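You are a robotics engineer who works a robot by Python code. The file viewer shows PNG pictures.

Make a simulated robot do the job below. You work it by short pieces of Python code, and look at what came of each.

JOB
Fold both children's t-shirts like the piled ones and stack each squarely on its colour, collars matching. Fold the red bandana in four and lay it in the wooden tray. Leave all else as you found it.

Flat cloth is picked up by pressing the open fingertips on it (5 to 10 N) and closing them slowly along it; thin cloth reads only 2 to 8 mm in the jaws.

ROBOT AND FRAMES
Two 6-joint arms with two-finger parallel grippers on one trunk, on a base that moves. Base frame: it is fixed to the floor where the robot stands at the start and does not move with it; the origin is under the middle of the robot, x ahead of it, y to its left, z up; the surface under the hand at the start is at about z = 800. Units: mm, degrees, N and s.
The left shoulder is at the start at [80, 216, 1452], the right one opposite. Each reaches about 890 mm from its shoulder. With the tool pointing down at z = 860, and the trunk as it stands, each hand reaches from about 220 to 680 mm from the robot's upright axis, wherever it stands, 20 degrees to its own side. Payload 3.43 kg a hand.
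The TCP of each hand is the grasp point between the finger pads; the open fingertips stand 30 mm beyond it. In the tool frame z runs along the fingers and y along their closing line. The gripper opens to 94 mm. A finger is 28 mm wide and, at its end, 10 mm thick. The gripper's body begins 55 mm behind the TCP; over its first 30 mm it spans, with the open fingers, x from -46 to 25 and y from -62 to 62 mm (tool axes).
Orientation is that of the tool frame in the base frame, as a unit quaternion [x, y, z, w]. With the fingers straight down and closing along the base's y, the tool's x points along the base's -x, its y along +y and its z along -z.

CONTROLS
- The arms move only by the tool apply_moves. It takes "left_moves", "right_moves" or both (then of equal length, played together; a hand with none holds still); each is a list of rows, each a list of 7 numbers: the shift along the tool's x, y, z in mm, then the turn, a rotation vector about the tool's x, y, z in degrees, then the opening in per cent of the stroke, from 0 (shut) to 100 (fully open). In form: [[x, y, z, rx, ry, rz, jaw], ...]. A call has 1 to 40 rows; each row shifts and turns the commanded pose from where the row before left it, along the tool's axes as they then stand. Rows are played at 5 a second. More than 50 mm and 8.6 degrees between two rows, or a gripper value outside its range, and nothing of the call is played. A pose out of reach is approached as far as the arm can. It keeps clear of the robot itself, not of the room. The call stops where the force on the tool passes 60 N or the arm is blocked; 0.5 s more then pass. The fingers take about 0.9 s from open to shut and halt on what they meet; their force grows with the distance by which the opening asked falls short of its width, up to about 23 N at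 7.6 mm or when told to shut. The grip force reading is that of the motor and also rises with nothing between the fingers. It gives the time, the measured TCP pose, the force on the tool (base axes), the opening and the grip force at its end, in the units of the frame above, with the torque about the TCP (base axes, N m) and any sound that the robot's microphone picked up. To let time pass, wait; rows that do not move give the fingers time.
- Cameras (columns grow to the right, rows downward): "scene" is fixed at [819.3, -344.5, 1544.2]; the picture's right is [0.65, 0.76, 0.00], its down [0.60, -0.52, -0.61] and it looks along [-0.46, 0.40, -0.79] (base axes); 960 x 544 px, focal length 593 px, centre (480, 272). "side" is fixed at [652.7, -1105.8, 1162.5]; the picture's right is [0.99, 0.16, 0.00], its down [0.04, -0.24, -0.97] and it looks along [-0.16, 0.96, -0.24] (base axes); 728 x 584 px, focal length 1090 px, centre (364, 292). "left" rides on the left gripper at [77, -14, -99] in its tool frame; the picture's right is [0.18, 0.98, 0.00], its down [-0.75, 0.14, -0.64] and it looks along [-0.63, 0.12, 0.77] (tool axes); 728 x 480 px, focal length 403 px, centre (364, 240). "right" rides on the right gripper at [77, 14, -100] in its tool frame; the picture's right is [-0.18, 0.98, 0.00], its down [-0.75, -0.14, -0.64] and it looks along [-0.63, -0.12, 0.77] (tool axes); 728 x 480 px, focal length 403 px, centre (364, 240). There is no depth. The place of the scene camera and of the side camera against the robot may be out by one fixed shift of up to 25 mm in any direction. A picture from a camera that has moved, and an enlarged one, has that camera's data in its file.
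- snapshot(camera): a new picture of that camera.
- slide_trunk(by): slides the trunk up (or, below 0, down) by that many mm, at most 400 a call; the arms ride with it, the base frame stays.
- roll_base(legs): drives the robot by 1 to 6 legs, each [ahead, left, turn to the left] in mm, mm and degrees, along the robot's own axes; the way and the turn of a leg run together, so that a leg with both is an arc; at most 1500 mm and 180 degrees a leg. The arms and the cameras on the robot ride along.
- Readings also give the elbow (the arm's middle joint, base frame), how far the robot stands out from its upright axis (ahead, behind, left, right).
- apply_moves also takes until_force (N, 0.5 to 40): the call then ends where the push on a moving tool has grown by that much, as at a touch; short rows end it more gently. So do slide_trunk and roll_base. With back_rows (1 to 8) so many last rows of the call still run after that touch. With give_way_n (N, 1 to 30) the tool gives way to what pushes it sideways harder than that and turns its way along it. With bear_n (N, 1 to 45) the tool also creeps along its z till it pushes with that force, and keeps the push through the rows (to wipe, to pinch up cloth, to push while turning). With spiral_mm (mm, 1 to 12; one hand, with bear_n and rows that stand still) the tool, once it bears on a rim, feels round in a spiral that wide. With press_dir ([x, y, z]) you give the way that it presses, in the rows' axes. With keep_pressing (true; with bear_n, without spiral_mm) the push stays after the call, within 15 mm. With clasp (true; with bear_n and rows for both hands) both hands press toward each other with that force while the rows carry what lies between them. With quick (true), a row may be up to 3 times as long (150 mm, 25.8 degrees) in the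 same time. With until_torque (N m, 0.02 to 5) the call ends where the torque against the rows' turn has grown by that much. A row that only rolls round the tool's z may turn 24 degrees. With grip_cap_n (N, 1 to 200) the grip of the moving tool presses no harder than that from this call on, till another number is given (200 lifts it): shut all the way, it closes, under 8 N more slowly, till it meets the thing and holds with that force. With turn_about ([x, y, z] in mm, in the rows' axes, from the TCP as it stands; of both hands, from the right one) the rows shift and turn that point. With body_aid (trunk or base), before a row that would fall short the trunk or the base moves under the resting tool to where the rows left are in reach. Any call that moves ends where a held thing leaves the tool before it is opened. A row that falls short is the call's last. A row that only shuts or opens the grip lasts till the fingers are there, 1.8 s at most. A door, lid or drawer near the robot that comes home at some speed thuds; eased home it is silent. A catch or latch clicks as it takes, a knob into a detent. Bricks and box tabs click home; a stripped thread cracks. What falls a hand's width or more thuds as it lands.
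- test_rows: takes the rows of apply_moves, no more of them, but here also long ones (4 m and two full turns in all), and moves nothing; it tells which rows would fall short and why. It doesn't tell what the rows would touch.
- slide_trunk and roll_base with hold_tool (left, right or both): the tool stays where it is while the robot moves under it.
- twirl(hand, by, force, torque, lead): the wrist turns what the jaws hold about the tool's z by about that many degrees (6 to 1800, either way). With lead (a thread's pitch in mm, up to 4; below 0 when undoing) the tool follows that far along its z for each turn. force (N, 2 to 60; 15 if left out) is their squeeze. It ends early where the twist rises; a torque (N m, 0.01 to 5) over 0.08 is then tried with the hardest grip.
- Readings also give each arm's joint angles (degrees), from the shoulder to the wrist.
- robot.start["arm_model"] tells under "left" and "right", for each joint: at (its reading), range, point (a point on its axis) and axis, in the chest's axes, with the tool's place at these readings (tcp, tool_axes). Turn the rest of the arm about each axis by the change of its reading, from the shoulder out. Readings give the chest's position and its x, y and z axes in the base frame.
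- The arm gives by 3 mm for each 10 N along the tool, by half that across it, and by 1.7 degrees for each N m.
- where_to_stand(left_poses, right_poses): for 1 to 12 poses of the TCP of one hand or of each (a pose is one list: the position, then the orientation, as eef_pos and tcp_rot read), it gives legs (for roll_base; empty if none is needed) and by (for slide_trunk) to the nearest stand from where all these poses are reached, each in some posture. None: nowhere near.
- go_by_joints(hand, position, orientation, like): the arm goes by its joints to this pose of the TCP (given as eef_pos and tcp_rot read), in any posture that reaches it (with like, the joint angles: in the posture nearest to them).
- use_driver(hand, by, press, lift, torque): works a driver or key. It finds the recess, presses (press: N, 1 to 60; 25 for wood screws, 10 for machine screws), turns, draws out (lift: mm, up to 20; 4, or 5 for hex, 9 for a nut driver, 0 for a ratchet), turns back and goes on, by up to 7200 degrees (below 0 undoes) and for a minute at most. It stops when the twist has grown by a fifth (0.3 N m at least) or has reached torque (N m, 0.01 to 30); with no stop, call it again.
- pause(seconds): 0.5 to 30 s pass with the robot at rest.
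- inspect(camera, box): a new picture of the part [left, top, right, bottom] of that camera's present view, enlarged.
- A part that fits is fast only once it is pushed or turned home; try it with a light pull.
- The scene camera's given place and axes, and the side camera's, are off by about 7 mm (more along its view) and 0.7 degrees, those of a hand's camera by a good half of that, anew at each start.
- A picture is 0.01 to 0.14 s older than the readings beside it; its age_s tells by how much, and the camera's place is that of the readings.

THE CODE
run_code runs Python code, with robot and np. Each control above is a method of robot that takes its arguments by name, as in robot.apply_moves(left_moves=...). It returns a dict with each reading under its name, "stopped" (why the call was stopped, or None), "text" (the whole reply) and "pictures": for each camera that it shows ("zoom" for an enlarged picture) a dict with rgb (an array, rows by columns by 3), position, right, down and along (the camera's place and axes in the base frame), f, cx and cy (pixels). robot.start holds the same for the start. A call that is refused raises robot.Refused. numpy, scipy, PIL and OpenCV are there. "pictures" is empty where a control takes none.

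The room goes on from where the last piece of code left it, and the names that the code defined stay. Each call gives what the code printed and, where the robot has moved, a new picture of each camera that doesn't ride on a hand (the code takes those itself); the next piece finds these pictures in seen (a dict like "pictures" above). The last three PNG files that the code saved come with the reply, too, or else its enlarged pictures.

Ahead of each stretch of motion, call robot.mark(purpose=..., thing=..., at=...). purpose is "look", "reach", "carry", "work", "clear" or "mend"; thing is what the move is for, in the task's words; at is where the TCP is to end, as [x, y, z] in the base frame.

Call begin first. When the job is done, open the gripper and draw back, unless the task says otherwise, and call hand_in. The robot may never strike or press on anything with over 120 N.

Request:
begin()

```text
The code runs in /workdir/runs/start0.
clock: 0.0
left_eef_pos: [525.2, 281.3, 1011.4]
left_tcp_rot: [0.0, 1.0, 0.0, 0.001]
left_wrist_force: [0.0, 0.0, 0.0]
left_ft_torque: [0.0, 0.0, 0.0]
left_opening: 94.1
left_gripper_force: 0.1
left_joint angles: [8.4, 17.7, 0.0, 97.0, 0.0, -114.6, -8.4]
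left_elbow: [224.0, 237.0, 1118.0]
right_eef_pos: [557.7, -275.1, 1028.1]
right_tcp_rot: [0.0, 1.0, 0.0, 0.0]
right_wrist_force: [0.0, 0.0, 0.0]
right_ft_torque: [0.0, 0.0, 0.0]
right_opening: 94.1
right_gripper_force: 0.0
right_joint angles: [7.1, 23.3, 0.0, 91.5, 0.0, -114.9, -7.1]
right_elbow: [256.0, -238.0, 1134.0]
trunk travel left (down, up): [-783.0, 57.0]
robot x, y, heading: [2.4, -3.1, -0.1]
stands out: [600.0, 330.0, 340.0, 340.0]
chest position: [0.4, 0.0, 1451.6]
chest axes: [[1.0, 0.0, -0.0003], [0.0, 1.0, 0.0], [0.0003, 0.0, 1.0]]
at 0 s; pictures: scene, side
```

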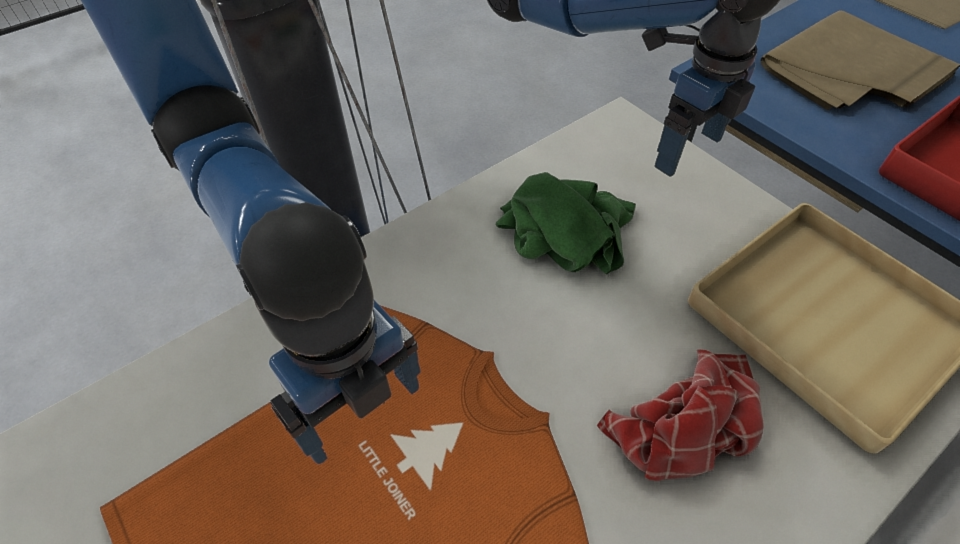

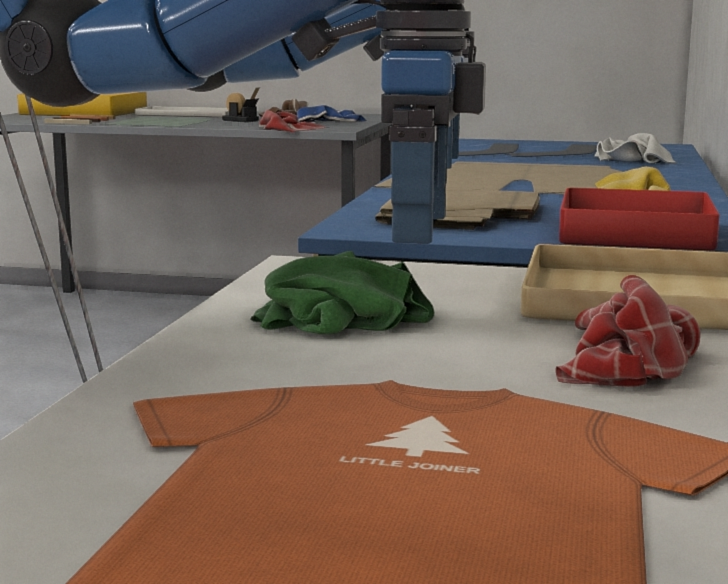

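```python
from PIL import Image
import os
print(os.getcwd())
print(robot.start.keys())
l=robot.snapshot(camera="left"); r=robot.snapshot(camera="right")
print(l['text'])
for k,v in l['pictures'].items(): print(k,{a:b for a,b in v.items() if a!='rgb'})
for k,v in r['pictures'].items(): print(k,{a:b for a,b in v.items() if a!='rgb'})
for k,v in robot.start['pictures'].items(): print(k,{a:b for a,b in v.items() if a!='rgb'})
Image.fromarray(l['pictures']['left']['rgb']).save('l0.png')
Image.fromarray(r['pictures']['right']['rgb']).save('r0.png')
print(robot.start['arm_model'])
```

```text
/workdir/runs/start0
dict_keys(['stopped', 'text', 'clock', 'left_eef_pos', 'left_tcp_rot', 'left_wrist_force', 'left_ft_torque', 'left_opening', 'left_gripper_force', 'left_joint angles', 'left_elbow', 'right_eef_pos', 'right_tcp_rot', 'right_wrist_force', 'right_ft_torque', 'right_opening', 'right_gripper_force', 'right_joint angles', 'right_elbow', 'trunk travel left (down, up)', 'robot x, y, heading', 'stands out', 'chest position', 'chest axes', 'pictures', 'arm_model'])
taken
left {'position': array([ 447.6,  264.8, 1109.9]), 'right': array([-1.844e-01,  9.829e-01, -5.000e-04]), 'down': array([0.7519, 0.1414, 0.6439]), 'along': array([ 0.6329,  0.1184, -0.7651]), 'f': 402.9, 'cx': 364.0, 'cy': 240.0, 'age_s': 0.03}
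right {'position': array([ 479.3, -260.5, 1128. ]), 'right': array([ 1.840e-01,  9.829e-01, -2.000e-04]), 'down': array([ 0.7538, -0.141 ,  0.6418]), 'along': array([ 0.6308, -0.1182, -0.7669]), 'f': 402.9, 'cx': 364.0, 'cy': 240.0, 'age_s': 0.044}
scene {'position': array([ 819.3, -344.5, 1544.2]), 'right': array([0.6544, 0.7561, 0.    ]), 'down': array([ 0.5976, -0.5172, -0.6127]), 'along': array([-0.4633,  0.401 , -0.7903]), 'f': 593.2, 'cx': 480.0, 'cy': 272.0, 'age_s': 0.122}
right {'position': array([ 479.3, -260.5, 1128. ]), 'right': array([ 1.840e-01,  9.829e-01, -2.000e-04]), 'down': array([ 0.7538, -0.141 ,  0.6418]), 'along': array([ 0.6308, -0.1182, -0.7669]), 'f': 402.9, 'cx': 364.0, 'cy': 240.0, 'age_s': 0.044}
left {'position': array([ 447.6,  264.8, 1109.9]), 'right': array([-1.844e-01,  9.829e-01, -5.000e-04]), 'down': array([0.7519, 0.1414, 0.6439]), 'along': array([ 0.6329,  0.1184, -0.7651]), 'f': 402.9, 'cx': 364.0, 'cy': 240.0, 'age_s': 0.03}
side {'position': array([  652.7, -1105.8,  1162.5]), 'right': array([0.9871, 0.1599, 0.    ]), 'down': array([ 0.0385, -0.2378, -0.9705]), 'along': array([-0.1552,  0.9581, -0.2409]), 'f': 1089.8, 'cx': 364.0, 'cy': 292.0, 'age_s': 0.111}
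{'left': {'at': [8.41, 17.67, 0.0, 97.03, 0.03, -114.57, -8.39], 'range': [[-107.0, 107.0], [-66.0, 124.0], [0.0, 0.0], [2.0, 147.0], [-164.0, 164.0], [-115.0, 115.0], [-172.0, 172.0]], 'point': [[79.6, 215.6, 102.1], [79.6, 215.6, 0.2], [112.3, 220.5, -103.4], [223.4, 236.9, -333.8], [330.1, 252.6, -325.0], [524.1, 281.3, -234.7], [524.3, 281.3, -304.7]], 'axis': [[-0.0003, 0.0, 1.0], [0.1463, -0.9892, 0.0], [0.0, 0.0, 0.0], [0.1463, -0.9892, 0.0], [-0.8986, -0.1329, -0.4182], [0.1461, -0.9893, 0.0005], [-0.0026, 0.0001, 1.0]], 'slides': [False, False, False, False, False, False, False], 'tcp': [524.6, 281.3, -439.7], 'tool_axes': [[-1.0, -0.0001, -0.0026], [-0.0001, 1.0, -0.0001], [0.0026, -0.0001, -1.0]]}, 'right': {'at': [7.09, 23.33, 0.0, 91.51, -0.01, -114.87, -7.09], 'range': [[-107.0, 107.0], [-66.0, 124.0], [0.0, 0.0], [2.0, 147.0], [-164.0, 164.0], [-115.0, 115.0], [-172.0, 172.0]], 'point': [[79.6, -215.6, 102.1], [79.6, -215.6, 0.2], [122.4, -220.9, -99.6], [255.9, -237.6, -317.9], [362.8, -250.9, -308.7], [557.3, -275.1, -217.9], [557.2, -275.1, -287.9]], 'axis': [[0.0003, 0.0, -1.0], [-0.1235, -0.9923, 0.0], [0.0, 0.0, 0.0], [-0.1235, -0.9923, 0.0], [0.9004, -0.112, 0.4204], [-0.1236, -0.9923, 0.0002], [-0.0002, -0.0002, -1.0]], 'slides': [False, False, False, False, False, False, False], 'tcp': [557.2, -275.1, -422.9], 'tool_axes': [[-1.0, 0.0001, 0.0002], [0.0001, 1.0, -0.0002], [-0.0002, -0.0002, -1.0]]}}
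at 0 s; pictures: l0.png, r0.png
```

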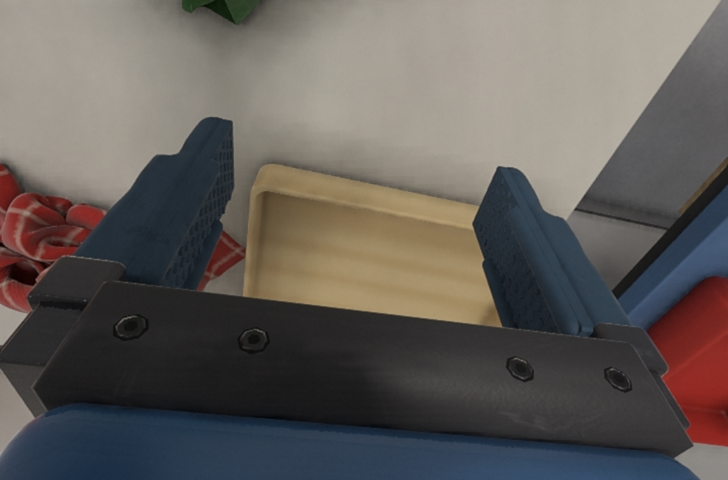

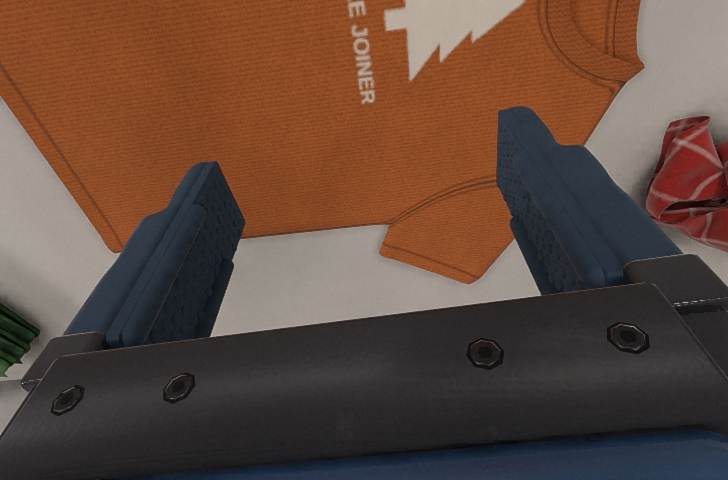

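```python
import cv2
from scipy.spatial.transform import Rotation as R, Slerp
def ray(c,u,v):
    d=np.array(c['along'])+np.array(c['right'])*(u-c['cx'])/c['f']+np.array(c['down'])*(v-c['cy'])/c['f']
    return d
def bp(c,u,v,z=800):
    d=ray(c,u,v);p=np.array(c['position']);return p+d*(z-p[2])/d[2]
def proj(c,P):
    P=np.array(P,float)-np.array(c['position'])
    w=P@np.array(c['along'])
    return np.stack([c['cx']+c['f']*(P@np.array(c['right']))/w,c['cy']+c['f']*(P@np.array(c['down']))/w],-1)
def top(c,x0=200,x1=1000,y0=-900,y1=600,z=800,s=1.0,grid=100):
    # picture: up = +x, left = +y
    xs=np.arange(x1,x0,-1/s);ys=np.arange(y1,y0,-1/s)
    X,Y=np.meshgrid(xs,ys,indexing='ij')
    P=np.stack([X,Y,np.full_like(X,z)],-1)
    uv=proj(c,P).astype(np.float32)
    w=(P-np.array(c['position']))@np.array(c['along'])
    uv[w<=0]=-10
    im=cv2.remap(np.ascontiguousarray(c['rgb']),uv[...,0],uv[...,1],cv2.INTER_CUBIC)
    if grid:
        for x in range(int(np.ceil(x0/grid))*grid,x1,grid):
            r_=int((x1-x)*s); ov=im.copy(); cv2.line(ov,(0,r_),(im.shape[1],r_),(0,255,255),1); im=cv2.addWeighted(ov,.35,im,.65,0)
            cv2.putText(im,str(x),(2,r_-2),0,.4,(255,255,0),1)
        for y in range(int(np.ceil(y0/grid))*grid,y1,grid):
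            c_=int((y1-y)*s); ov=im.copy(); cv2.line(ov,(c_,0),(c_,im.shape[0]),(0,255,255),1); im=cv2.addWeighted(ov,.35,im,.65,0)
            cv2.putText(im,str(y),(c_+2,12),0,.4,(255,255,0),1)
    return im
def save(im,n): Image.fromarray(im).save(n)
S0=robot.start['pictures']['scene'];D0=robot.start['pictures']['side'];L0=l['pictures']['left'];R0=r['pictures']['right']
save(top(S0,100,1100,-900,700,s=.8),'t_scene.png')
save(top(R0,100,1100,-900,700,s=.8),'t_right.png')
save(top(D0,100,1100,-900,700,s=.8),'t_side.png')
```

```text
at 0 s; pictures: t_scene.png, t_right.png, t_side.png
```

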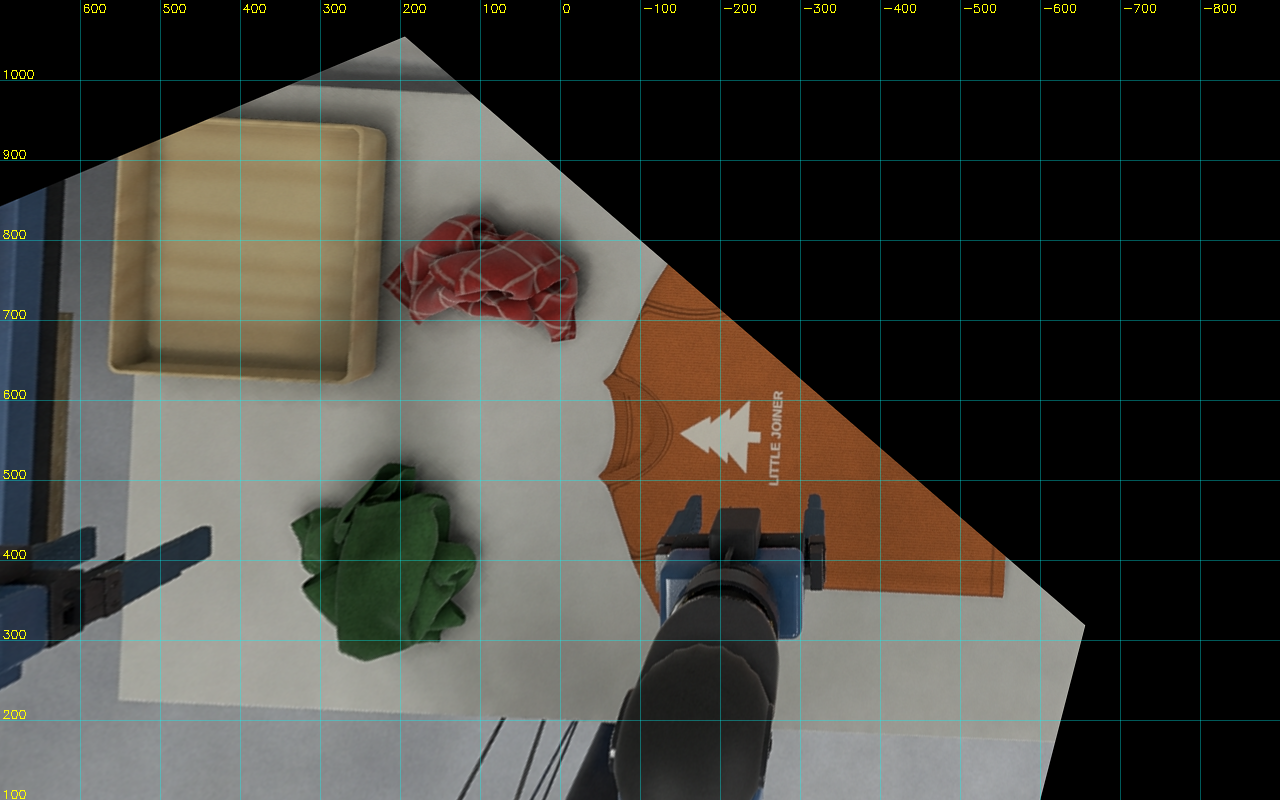

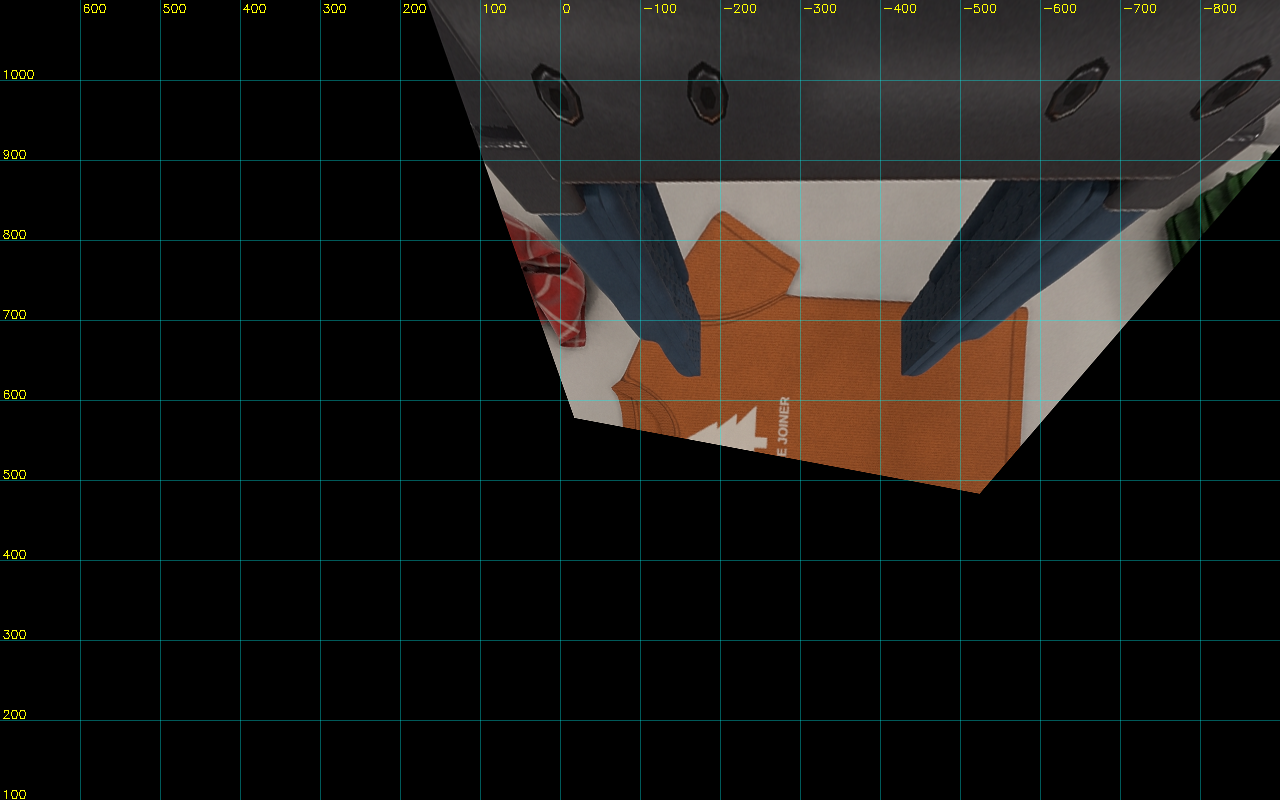

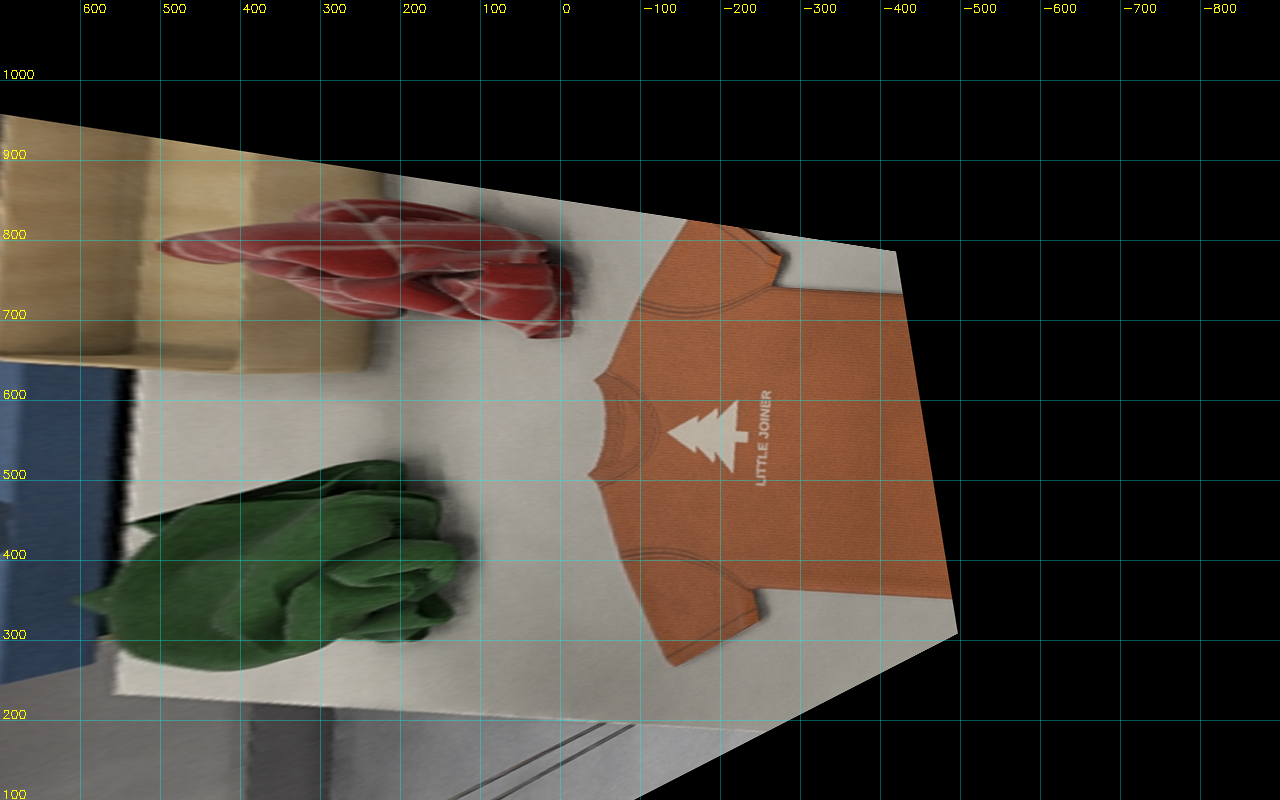

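```python
z1=robot.inspect(camera="right",box=[0,260,160,400])
z2=robot.inspect(camera="scene",box=[470,150,670,290])
z3=robot.inspect(camera="scene",box=[580,330,800,500])
for i,z in enumerate([z1,z2,z3]):
    p=z['pictures']['zoom']; print(p['rgb'].shape,p['f'],p['cx'],p['cy']); save(p['rgb'],f'z{i}.png')
import inspect as _i
print([m for m in dir(robot) if not m.startswith('_')])
```

```text
(480, 728, 3) 1381.5 1248.0 -68.6
(544, 960, 3) 2305.1 130.3 474.1
(544, 960, 3) 1898.3 -192.0 -185.6
['Refused', 'start']
at 0 s; pictures: z0.png, z1.png, z2.png
```

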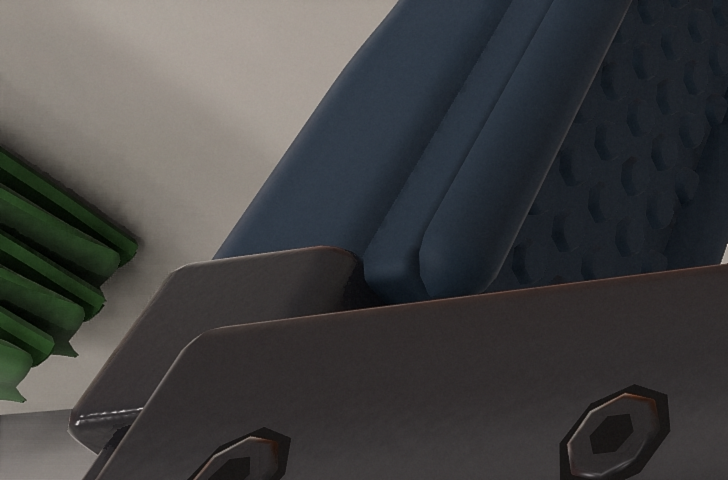

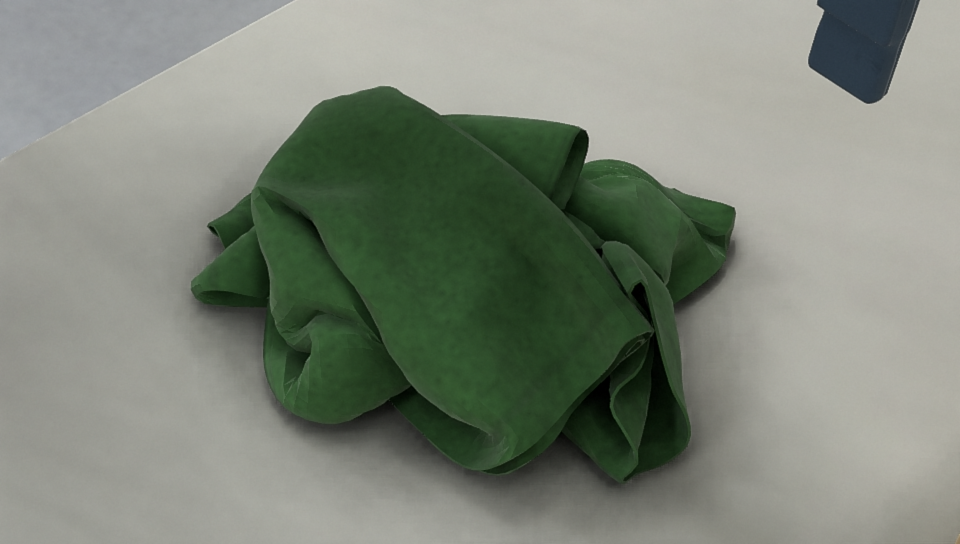

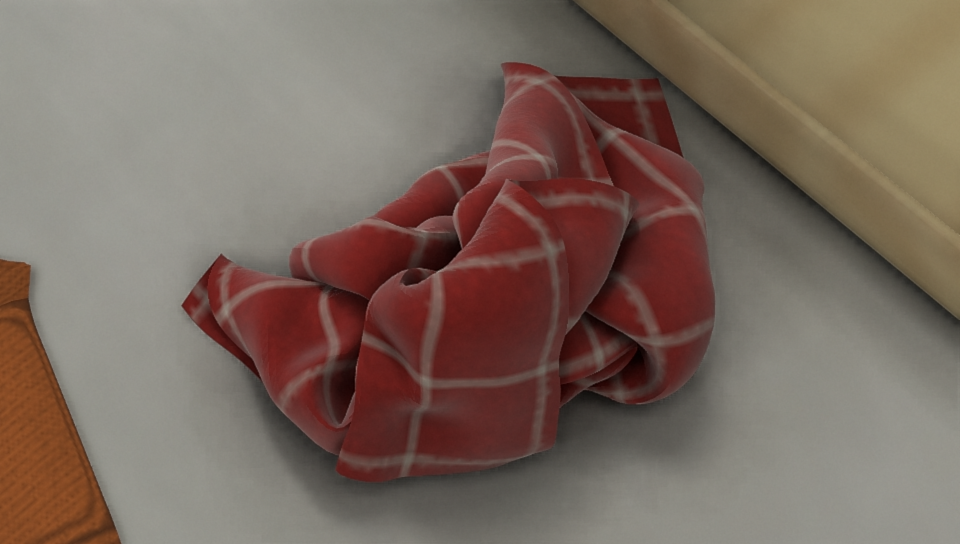

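```python
from scipy.optimize import least_squares
AM=robot.start['arm_model']
ST=dict(robot.start)
def upd(res):
    for k,v in res.items():
        if k not in('pictures',): ST[k]=v
    return res
def fk(h,q,chest=None,full=False):
    m=AM[h]; Rm=np.eye(3); t=np.zeros(3); pts=[]
    for i in range(7):
        p=np.array(m['point'][i]); pts.append(Rm@p+t)
        if i==2: continue
        a=np.array(m['axis'][i]); a=a/np.linalg.norm(a)
        Ri=R.from_rotvec(a*np.radians(q[i]-m['at'][i])).as_matrix()
        t=t+Rm@(p-Ri@p); Rm=Rm@Ri
    P=Rm@np.array(m['tcp'])+t; A=Rm@np.array(m['tool_axes']).T
    cp,ca=chest if chest is not None else (np.array(ST['chest position']),np.array(ST['chest axes']).T)
    if full: return cp+ca@P, ca@A,[cp+ca@x for x in pts]
    return cp+ca@P, ca@A
IDX=[0,1,3,4,5,6]
def ik(h,P,Rt,q0=None,chest=None):
    q0=np.array(ST[h+'_joint angles'] if q0 is None else q0,float)
    rg=np.array(AM[h]['range'])[IDX]
    def f(x):
        q=np.zeros(7);q[IDX]=x
        p,A=fk(h,q,chest)
        return np.r_[p-P,200*R.from_matrix(A@Rt.as_matrix().T).as_rotvec()]
    s=least_squares(f,np.clip(q0[IDX],rg[:,0]+.01,rg[:,1]-.01),bounds=(rg[:,0],rg[:,1]),max_nfev=60)
    q=np.zeros(7);q[IDX]=s.x
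    return q,np.linalg.norm(s.fun)
DOWN=R.from_quat([0,1,0,0])
def ori(yaw=0,pitch=0,roll=0):
    # yaw about base z of the 'forward' direction; pitch>0: fingers lean forward; roll>0: fingers lean to the left
    return R.from_euler('z',yaw,degrees=True)*R.from_euler('y',-pitch,degrees=True)*R.from_euler('x',roll,degrees=True)*DOWN
def pose(h): return np.array(ST[h+'_eef_pos'],float),R.from_quat(ST[h+'_tcp_rot'])
for h in('left','right'):
    print(fk(h,ST[h+'_joint angles'])[0],pose(h)[0])
print(ori(0,30).apply([0,0,1]),ori(0,0,30).apply([0,0,1]))
for P,o in [([480,-620,1100],ori(-60,0)),([520,-650,1080],ori(-55,0)),([520,-650,1130],ori(-55,10)),([560,-700,1100],ori(-55,0)),([560,-700,1050],ori(-55,0))]:
    print(P,ik('right',np.array(P),o))
```

```text
[ 524.93211521  281.32879166 1011.81852634] [ 525.2  281.3 1011.4]
[ 557.1220245  -275.10815812 1028.22816962] [ 557.7 -275.1 1028.1]
[ 0.5        0.        -0.8660254] [ 0.         0.5       -0.8660254]
[480, -620, 1100] (array([ 4.53078869e+01,  4.10033800e+01,  0.00000000e+00,  7.41856769e+01,
        6.51444530e-03, -1.15000000e+02,  1.46933230e+01]), np.float64(1.2139032240089902))
[520, -650, 1080] (array([ 4.46277373e+01,  4.98503391e+01,  0.00000000e+00,  5.37180121e+01,
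        6.25509346e-03, -1.03571337e+02,  1.03727019e+01]), np.float64(3.1790513173987286e-12))
[520, -650, 1130] (array([  43.99863455,   45.1232024 ,    0.        ,   71.55635616,
         -1.97719749, -106.85318798,   10.26403467]), np.float64(5.694598529343006e-13))
[560, -700, 1100] (array([ 4.52561789e+01,  7.18871994e+01,  0.00000000e+00,  1.24707152e+01,
        6.12206301e-03, -8.24306774e+01,  9.74327678e+00]), np.float64(9.558736257667025))
[560, -700, 1050] (array([ 4.52559161e+01,  6.77374545e+01,  0.00000000e+00,  1.24709911e+01,
        5.98192867e-03, -7.65524482e+01,  9.74348354e+00]), np.float64(18.41516342338537))
at 0 s; pictures: none, as the robot has not moved
```

```python
CMD={h:[*pose(h),100.] for h in('left','right')}
def resync(*hs):
    for h in hs or ('left','right'): CMD[h][0],CMD[h][1]=pose(h)
def torows(h,seq):
    p,r,_=CMD[h]; rows=[]
    for P,Q,j in seq:
        d=r.inv().apply(np.array(P,float)-p); w=np.degrees((r.inv()*Q).as_rotvec())
        rows.append([float(x) for x in (*d,*w,np.clip(j,0,100))]); p,r=np.array(P,float),Q
    return rows
def brief(res,hs=('left','right')):
    print('t',res.get('clock'),'stopped:',res.get('stopped'))
    for h in hs:
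        p,r=pose(h)
        print(' ',h,np.round(p,1),'z-ax',np.round(r.apply([0,0,1]),2),'y-ax',np.round(r.apply([0,1,0]),2),'F',ST[h+'_wrist_force'],'open',ST[h+'_opening'],'grip',ST[h+'_gripper_force'],'q',ST[h+'_joint angles'],'err',np.round(p-CMD[h][0],1))
LAST=None
def play(L=None,Rr=None,show=True,**kw):
    global LAST
    seqs={h:s for h,s in(('left',L),('right',Rr)) if s is not None}
    n=max(len(s) for s in seqs.values())
    for h in seqs: seqs[h]=list(seqs[h])+[seqs[h][-1]]*(n-len(seqs[h]))
    k=int(np.ceil(n/40)); sz=int(np.ceil(n/k))
    for i in range(0,n,sz):
        a={h+'_moves':torows(h,s[i:i+sz]) for h,s in seqs.items()}
        res=upd(robot.apply_moves(**a,**kw)); LAST=res
        for h,s in seqs.items():
            e=s[i:i+sz][-1]; CMD[h]=[np.array(e[0],float),e[1],e[2]]
        if res['stopped']: break
    if show: brief(res,tuple(seqs))
    if res['stopped'] or 'bear_n' in kw: resync(*seqs)
    return res
from scipy.interpolate import PchipInterpolator
def path(h,wps,n=None,step=40,ang=7.5,start=None,ease=True,ts=None):
    """smooth path from the commanded pose through waypoints (P,R or None,jaw or None)"""
    s0=start or CMD[h]
    W=[(np.array(s0[0],float),s0[1],s0[2])]
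    for w in wps:
        w=list(w)+[None]*(3-len(w))
        W.append((np.array(w[0],float) if w[0] is not None else W[-1][0],w[1] if w[1] is not None else W[-1][1],w[2] if w[2] is not None else W[-1][2]))
    c=[0]
    for a,b in zip(W,W[1:]):
        c.append(c[-1]+max(np.linalg.norm(b[0]-a[0])/step,np.degrees((a[1].inv()*b[1]).magnitude())/ang,1e-2))
    c=np.array(c); tot=c[-1]
    t=c/tot if ts is None else np.r_[0,ts]
    fp=PchipInterpolator(t,np.array([w[0] for w in W])); fr=Slerp(t,R.concatenate([w[1] for w in W])); js=[w[2] for w in W]
    def gen(n):
        u=np.arange(1,n+1)/n
        if ease and n>3:
            e=min(.25,1.5/n); v=1/(1-e)
            u=np.where(u<e,v*u*u/(2*e),np.where(u>1-e,1-v*(1-u)**2/(2*e),v*(u-e/2)))
        u=np.clip(u,0,1)
        return [(fp(x),fr(x),float(np.interp(x,t,js))) for x in u]
    if n is not None: return gen(n)
    n=max(1,int(np.ceil(tot)))
    while True:
        s=gen(n); ok=True; p,r=W[0][:2]
        for P,Q,_ in s:
            if np.linalg.norm(P-p)>min(49.5,step*1.2) or np.degrees((r.inv()*Q).magnitude())>min(8.5,ang*1.15): ok=False;break
            p,r=P,Q
        if ok: return s
        n+=1
def both(wl,wr,**kw):
    n=max(len(path('left',wl,**kw)),len(path('right',wr,**kw)))
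    return path('left',wl,n=n,**kw),path('right',wr,n=n,**kw)
def check(h,seq,q0=None,chest=None,verbose=True):
    q=q0; worst=0; qs=[]
    for P,Q,_ in seq:
        q,e=ik(h,P,Q,q,chest); worst=max(worst,e); qs.append(q)
    qs=np.array(qs)
    if verbose: print(h,'n',len(seq),'worst',round(worst,1),'min',np.round(qs.min(0)),'max',np.round(qs.max(0)),'maxstep',np.round(np.abs(np.diff(qs,axis=0)).max(),1) if len(qs)>1 else 0)
    return worst,qs
def trows(L=None,Rr=None):
    a={}
    if L is not None: a['left_moves']=torows('left',L[:40])
    if Rr is not None: a['right_moves']=torows('right',Rr[:40])
    t=robot.test_rows(**a); print(t['text']); return t
def snap(c,name=None):
    p=robot.snapshot(camera=c)['pictures'][c]
    if name: save(p['rgb'],name)
    return p
def zoom(c,box,name=None):
    p=robot.inspect(camera=c,box=[int(b) for b in box])['pictures']['zoom']
    if name: save(p['rgb'],name)
    return p
s=path('right',[([560,-620,1180],ori(-72,14))])
check('right',s); trows(Rr=s)
```

```text
right n 11 worst 7.4 min [   8.   24.    0.   73.   -8. -115.   -6.] max [  38.   49.    0.   94.   -0. -110.   31.] maxstep 4.8
right hand would fall short: row 2, 4 (row 2: joint 5 at its end (1 is at the shoulder); short by 13.0 mm and 2.0 degrees; another posture of the arm reaches the last pose; with body_aid the robot looks for a place from which the rows are in reach)
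at 0 s; pictures: scene, side
```

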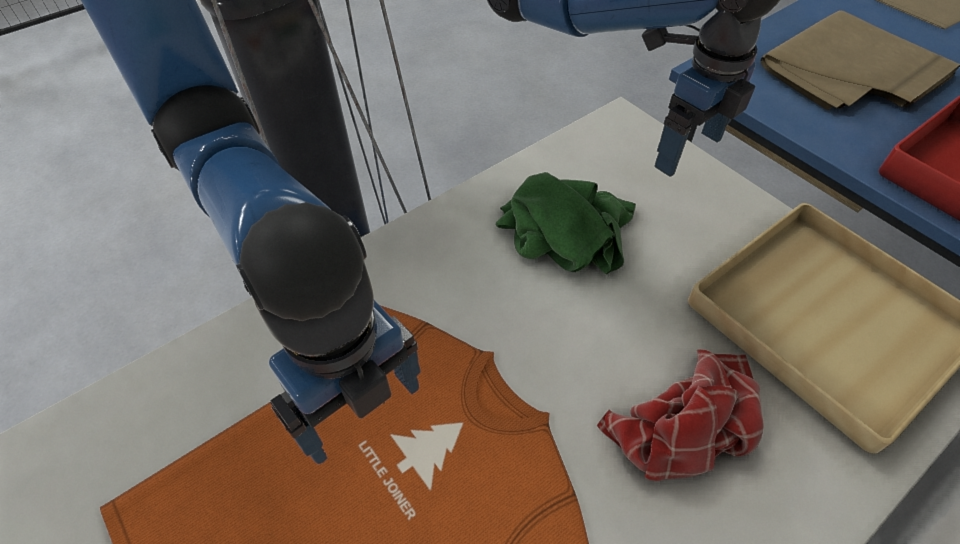

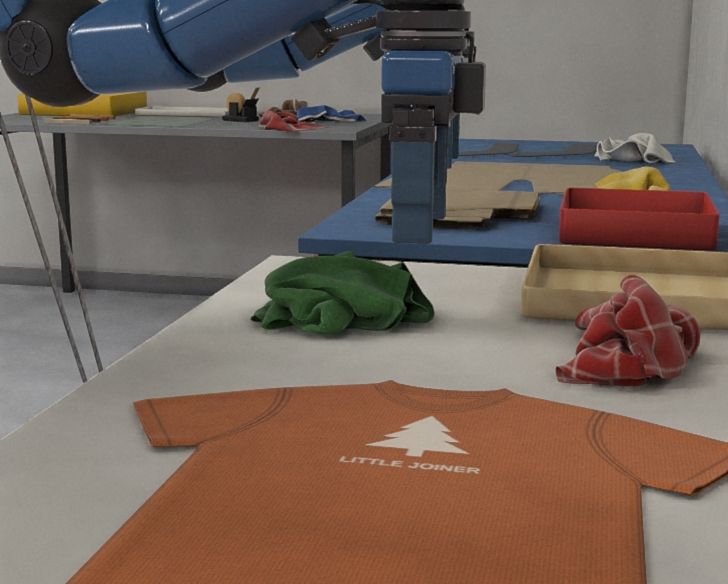

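```python
s=path('right',[([575,-440,1075],ori(-32,8)),([560,-620,1180],ori(-72,14))])
w,_=check('right',s)
if w<2:
    robot.mark(purpose="look",thing="piles of folded t-shirts",at=[560,-620,1180])
    play(Rr=s)
    R1=snap('right','r1.png')
    save(top(R1,100,1100,-1700,-400,s=.9),'t.png')
```

```text
right n 11 worst 0.0 min [   9.   24.    0.   73.   -8. -114.   -6.] max [  38.   49.    0.   91.   -0. -110.   31.] maxstep 4.6
t 2.7 stopped: None
  right [ 560.1 -620.4 1180. ] z-ax [ 0.08 -0.23 -0.97] y-ax [0.95 0.31 0.  ] F [0.1, -0.6, -0.5] open 94.1 grip 0.0 q [37.7, 49.0, 0.0, 73.2, -8.1, -110.4, 30.7] err [ 0.1 -0.4  0. ]
at 3 s; pictures: scene, side, r1.png, t.png
```

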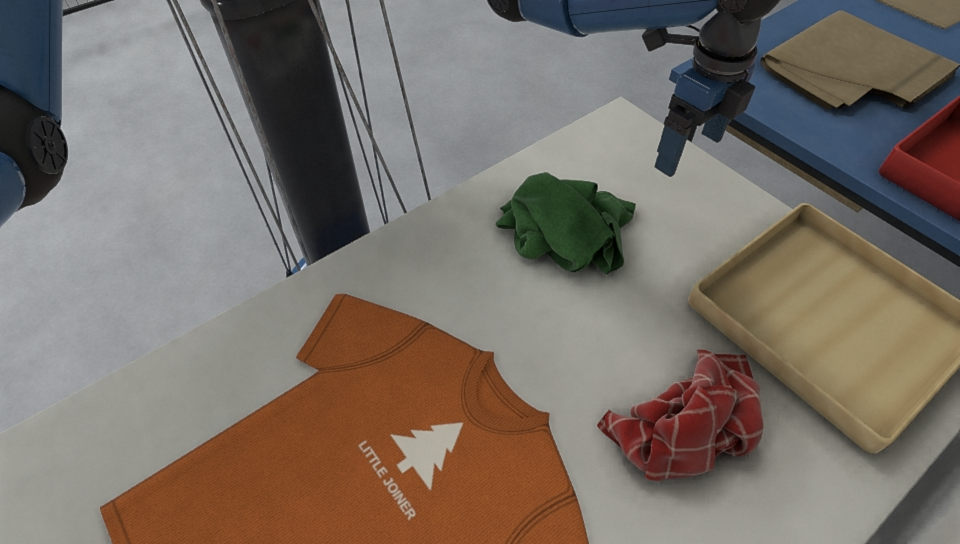

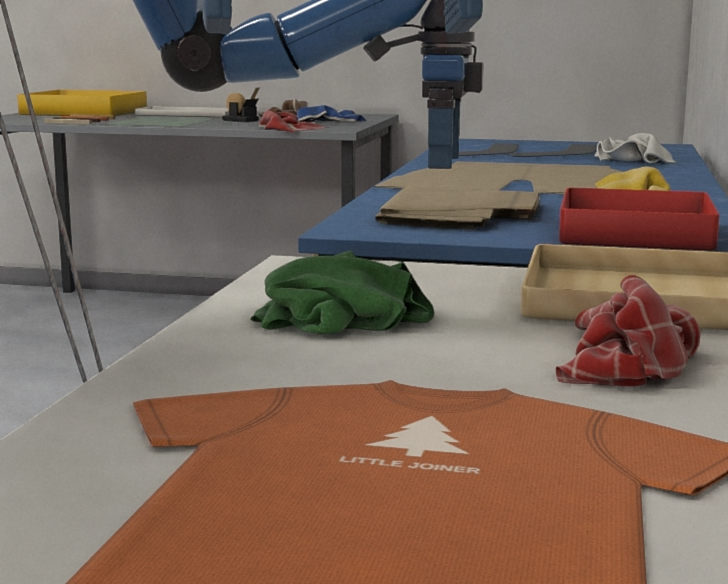

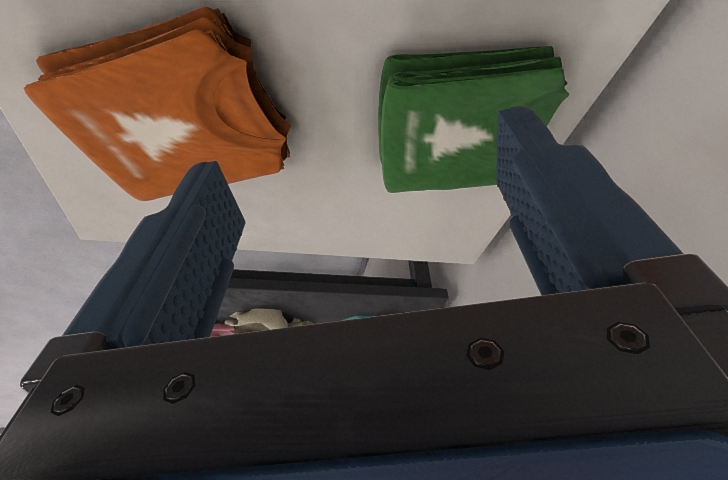

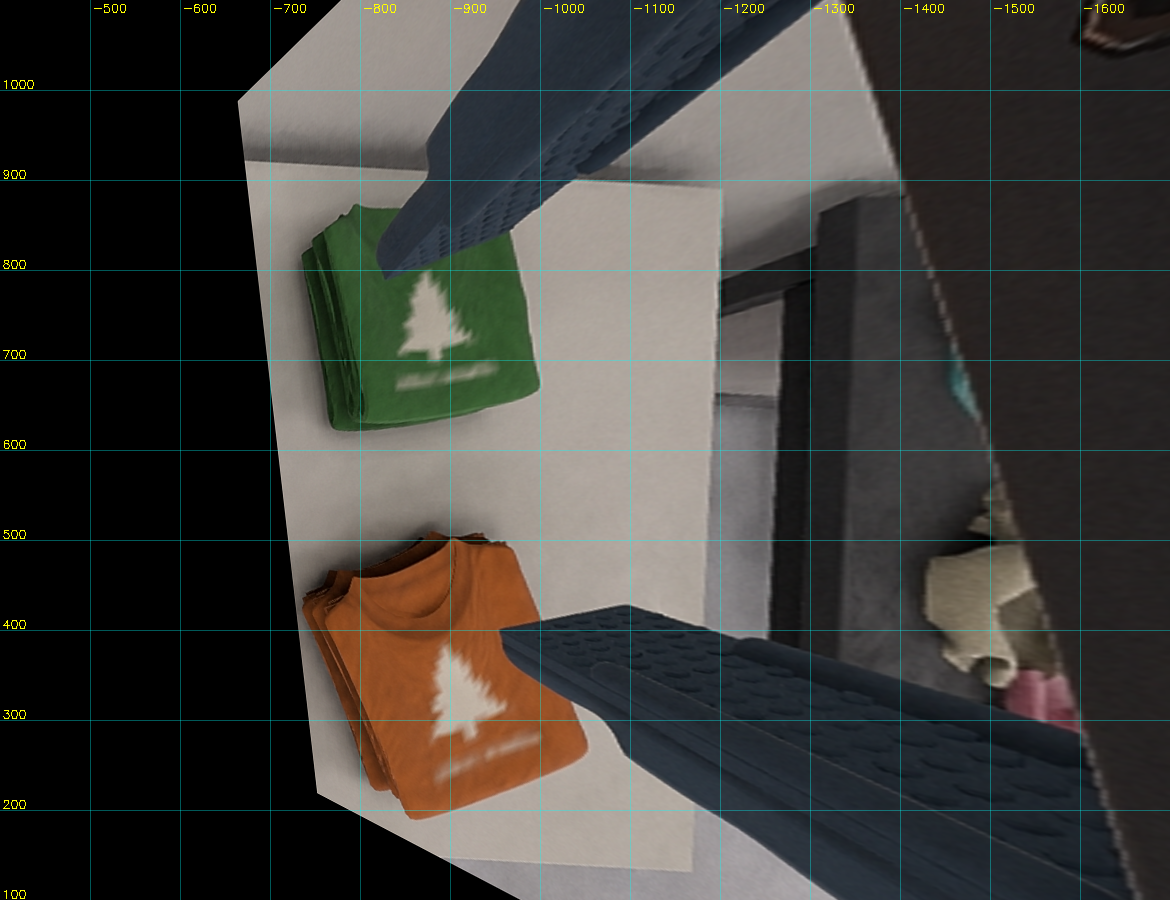

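```python
ZO=zoom('right',[10,0,310,205],'z0.png')
ZG=zoom('right',[360,35,590,200],'z1.png')
ZO2=zoom('right',[170,0,310,110],'z2.png')
```

```text
at 3 s; pictures: z0.png, z1.png, z2.png
```

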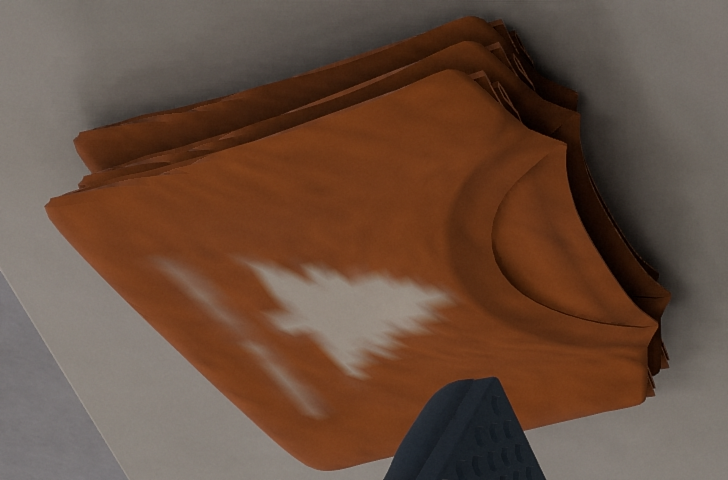

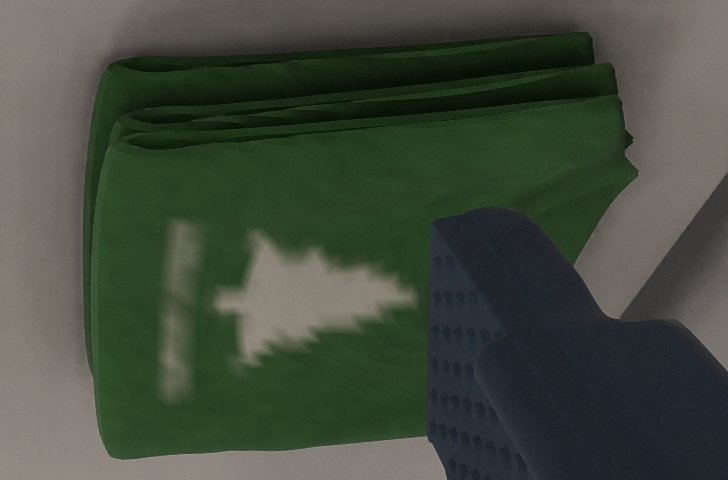

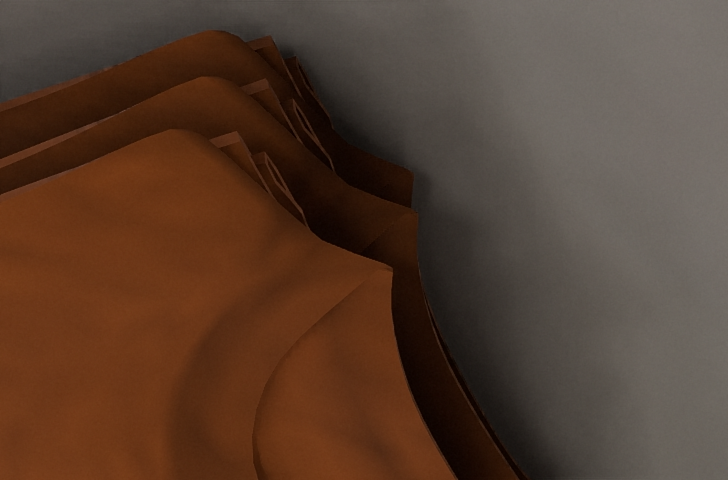

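```python
import time; print(os.cpu_count())
a=zoom('side',[360,360,540,440],'z0.png')
b=zoom('side',[120,385,260,470],'z1.png')
c=zoom('scene',[430,330,590,450],'z2.png')
S1=snap('scene');D1=snap('side')
```

```text
2
at 3 s; pictures: z0.png, z1.png, z2.png
```

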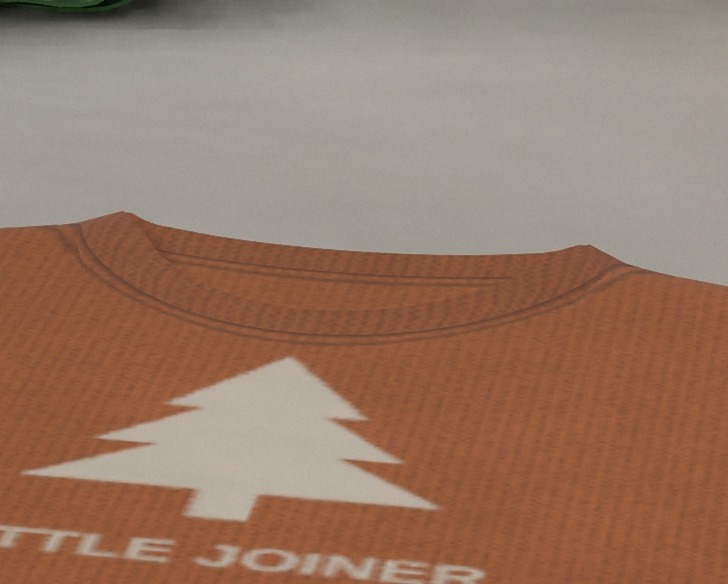

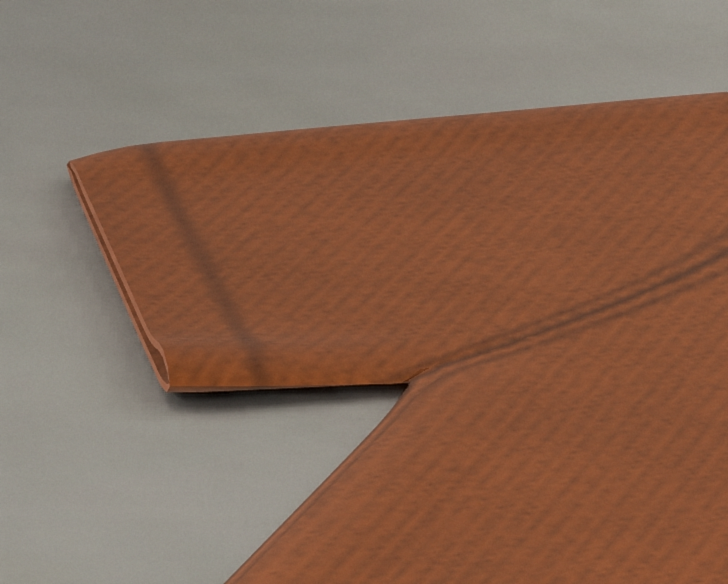

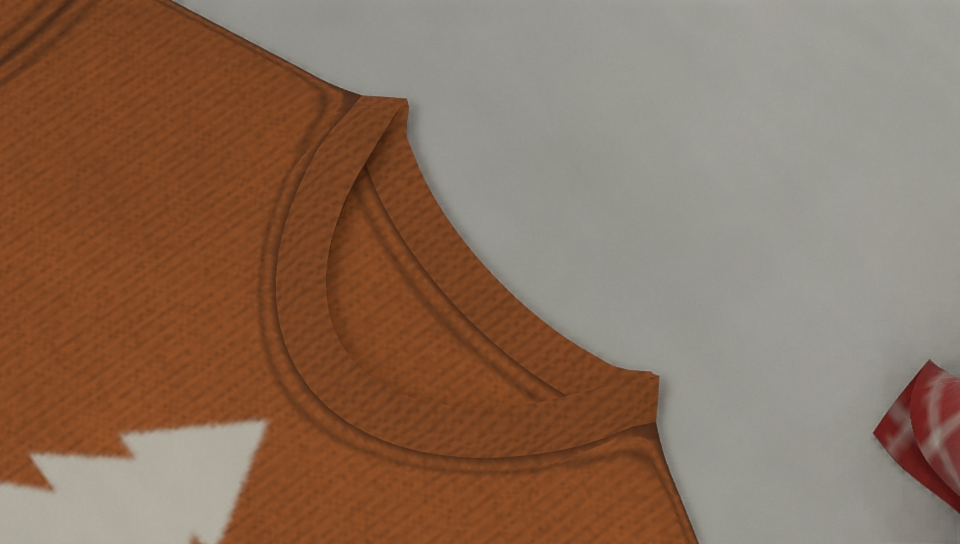

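```python
def tips(P,Q,op):
    return np.array([P+Q.apply([sx*14,sy*(op/2+t),30]) for sy in(-1,1) for t in(0,10) for sx in(-1,1)])
def draw(c,pts,col=(255,0,0),im=None,rad=3):
    im=np.ascontiguousarray(c['rgb']).copy() if im is None else im
    for u,v in np.atleast_2d(proj(c,pts)):
        if abs(u)<1e4 and abs(v)<1e4: cv2.circle(im,(int(round(u)),int(round(v))),rad,col,1)
    return im
Pl,Ql=pose('left');Pr,Qr=pose('right')
a=zoom('scene',[635,95,755,185]); b=zoom('side',[400,110,480,185]); c=zoom('right',[150,80,600,260]); d=zoom('left',[150,80,600,260])
save(draw(a,tips(Pl,Ql,94.1)),'z0.png');save(draw(b,tips(Pl,Ql,94.1)),'z1.png')
save(np.vstack([draw(c,tips(Pr,Qr,94.1)),draw(d,tips(Pl,Ql,94.1))]),'z2.png')
```

```text
at 3 s; pictures: z0.png, z1.png, z2.png
```

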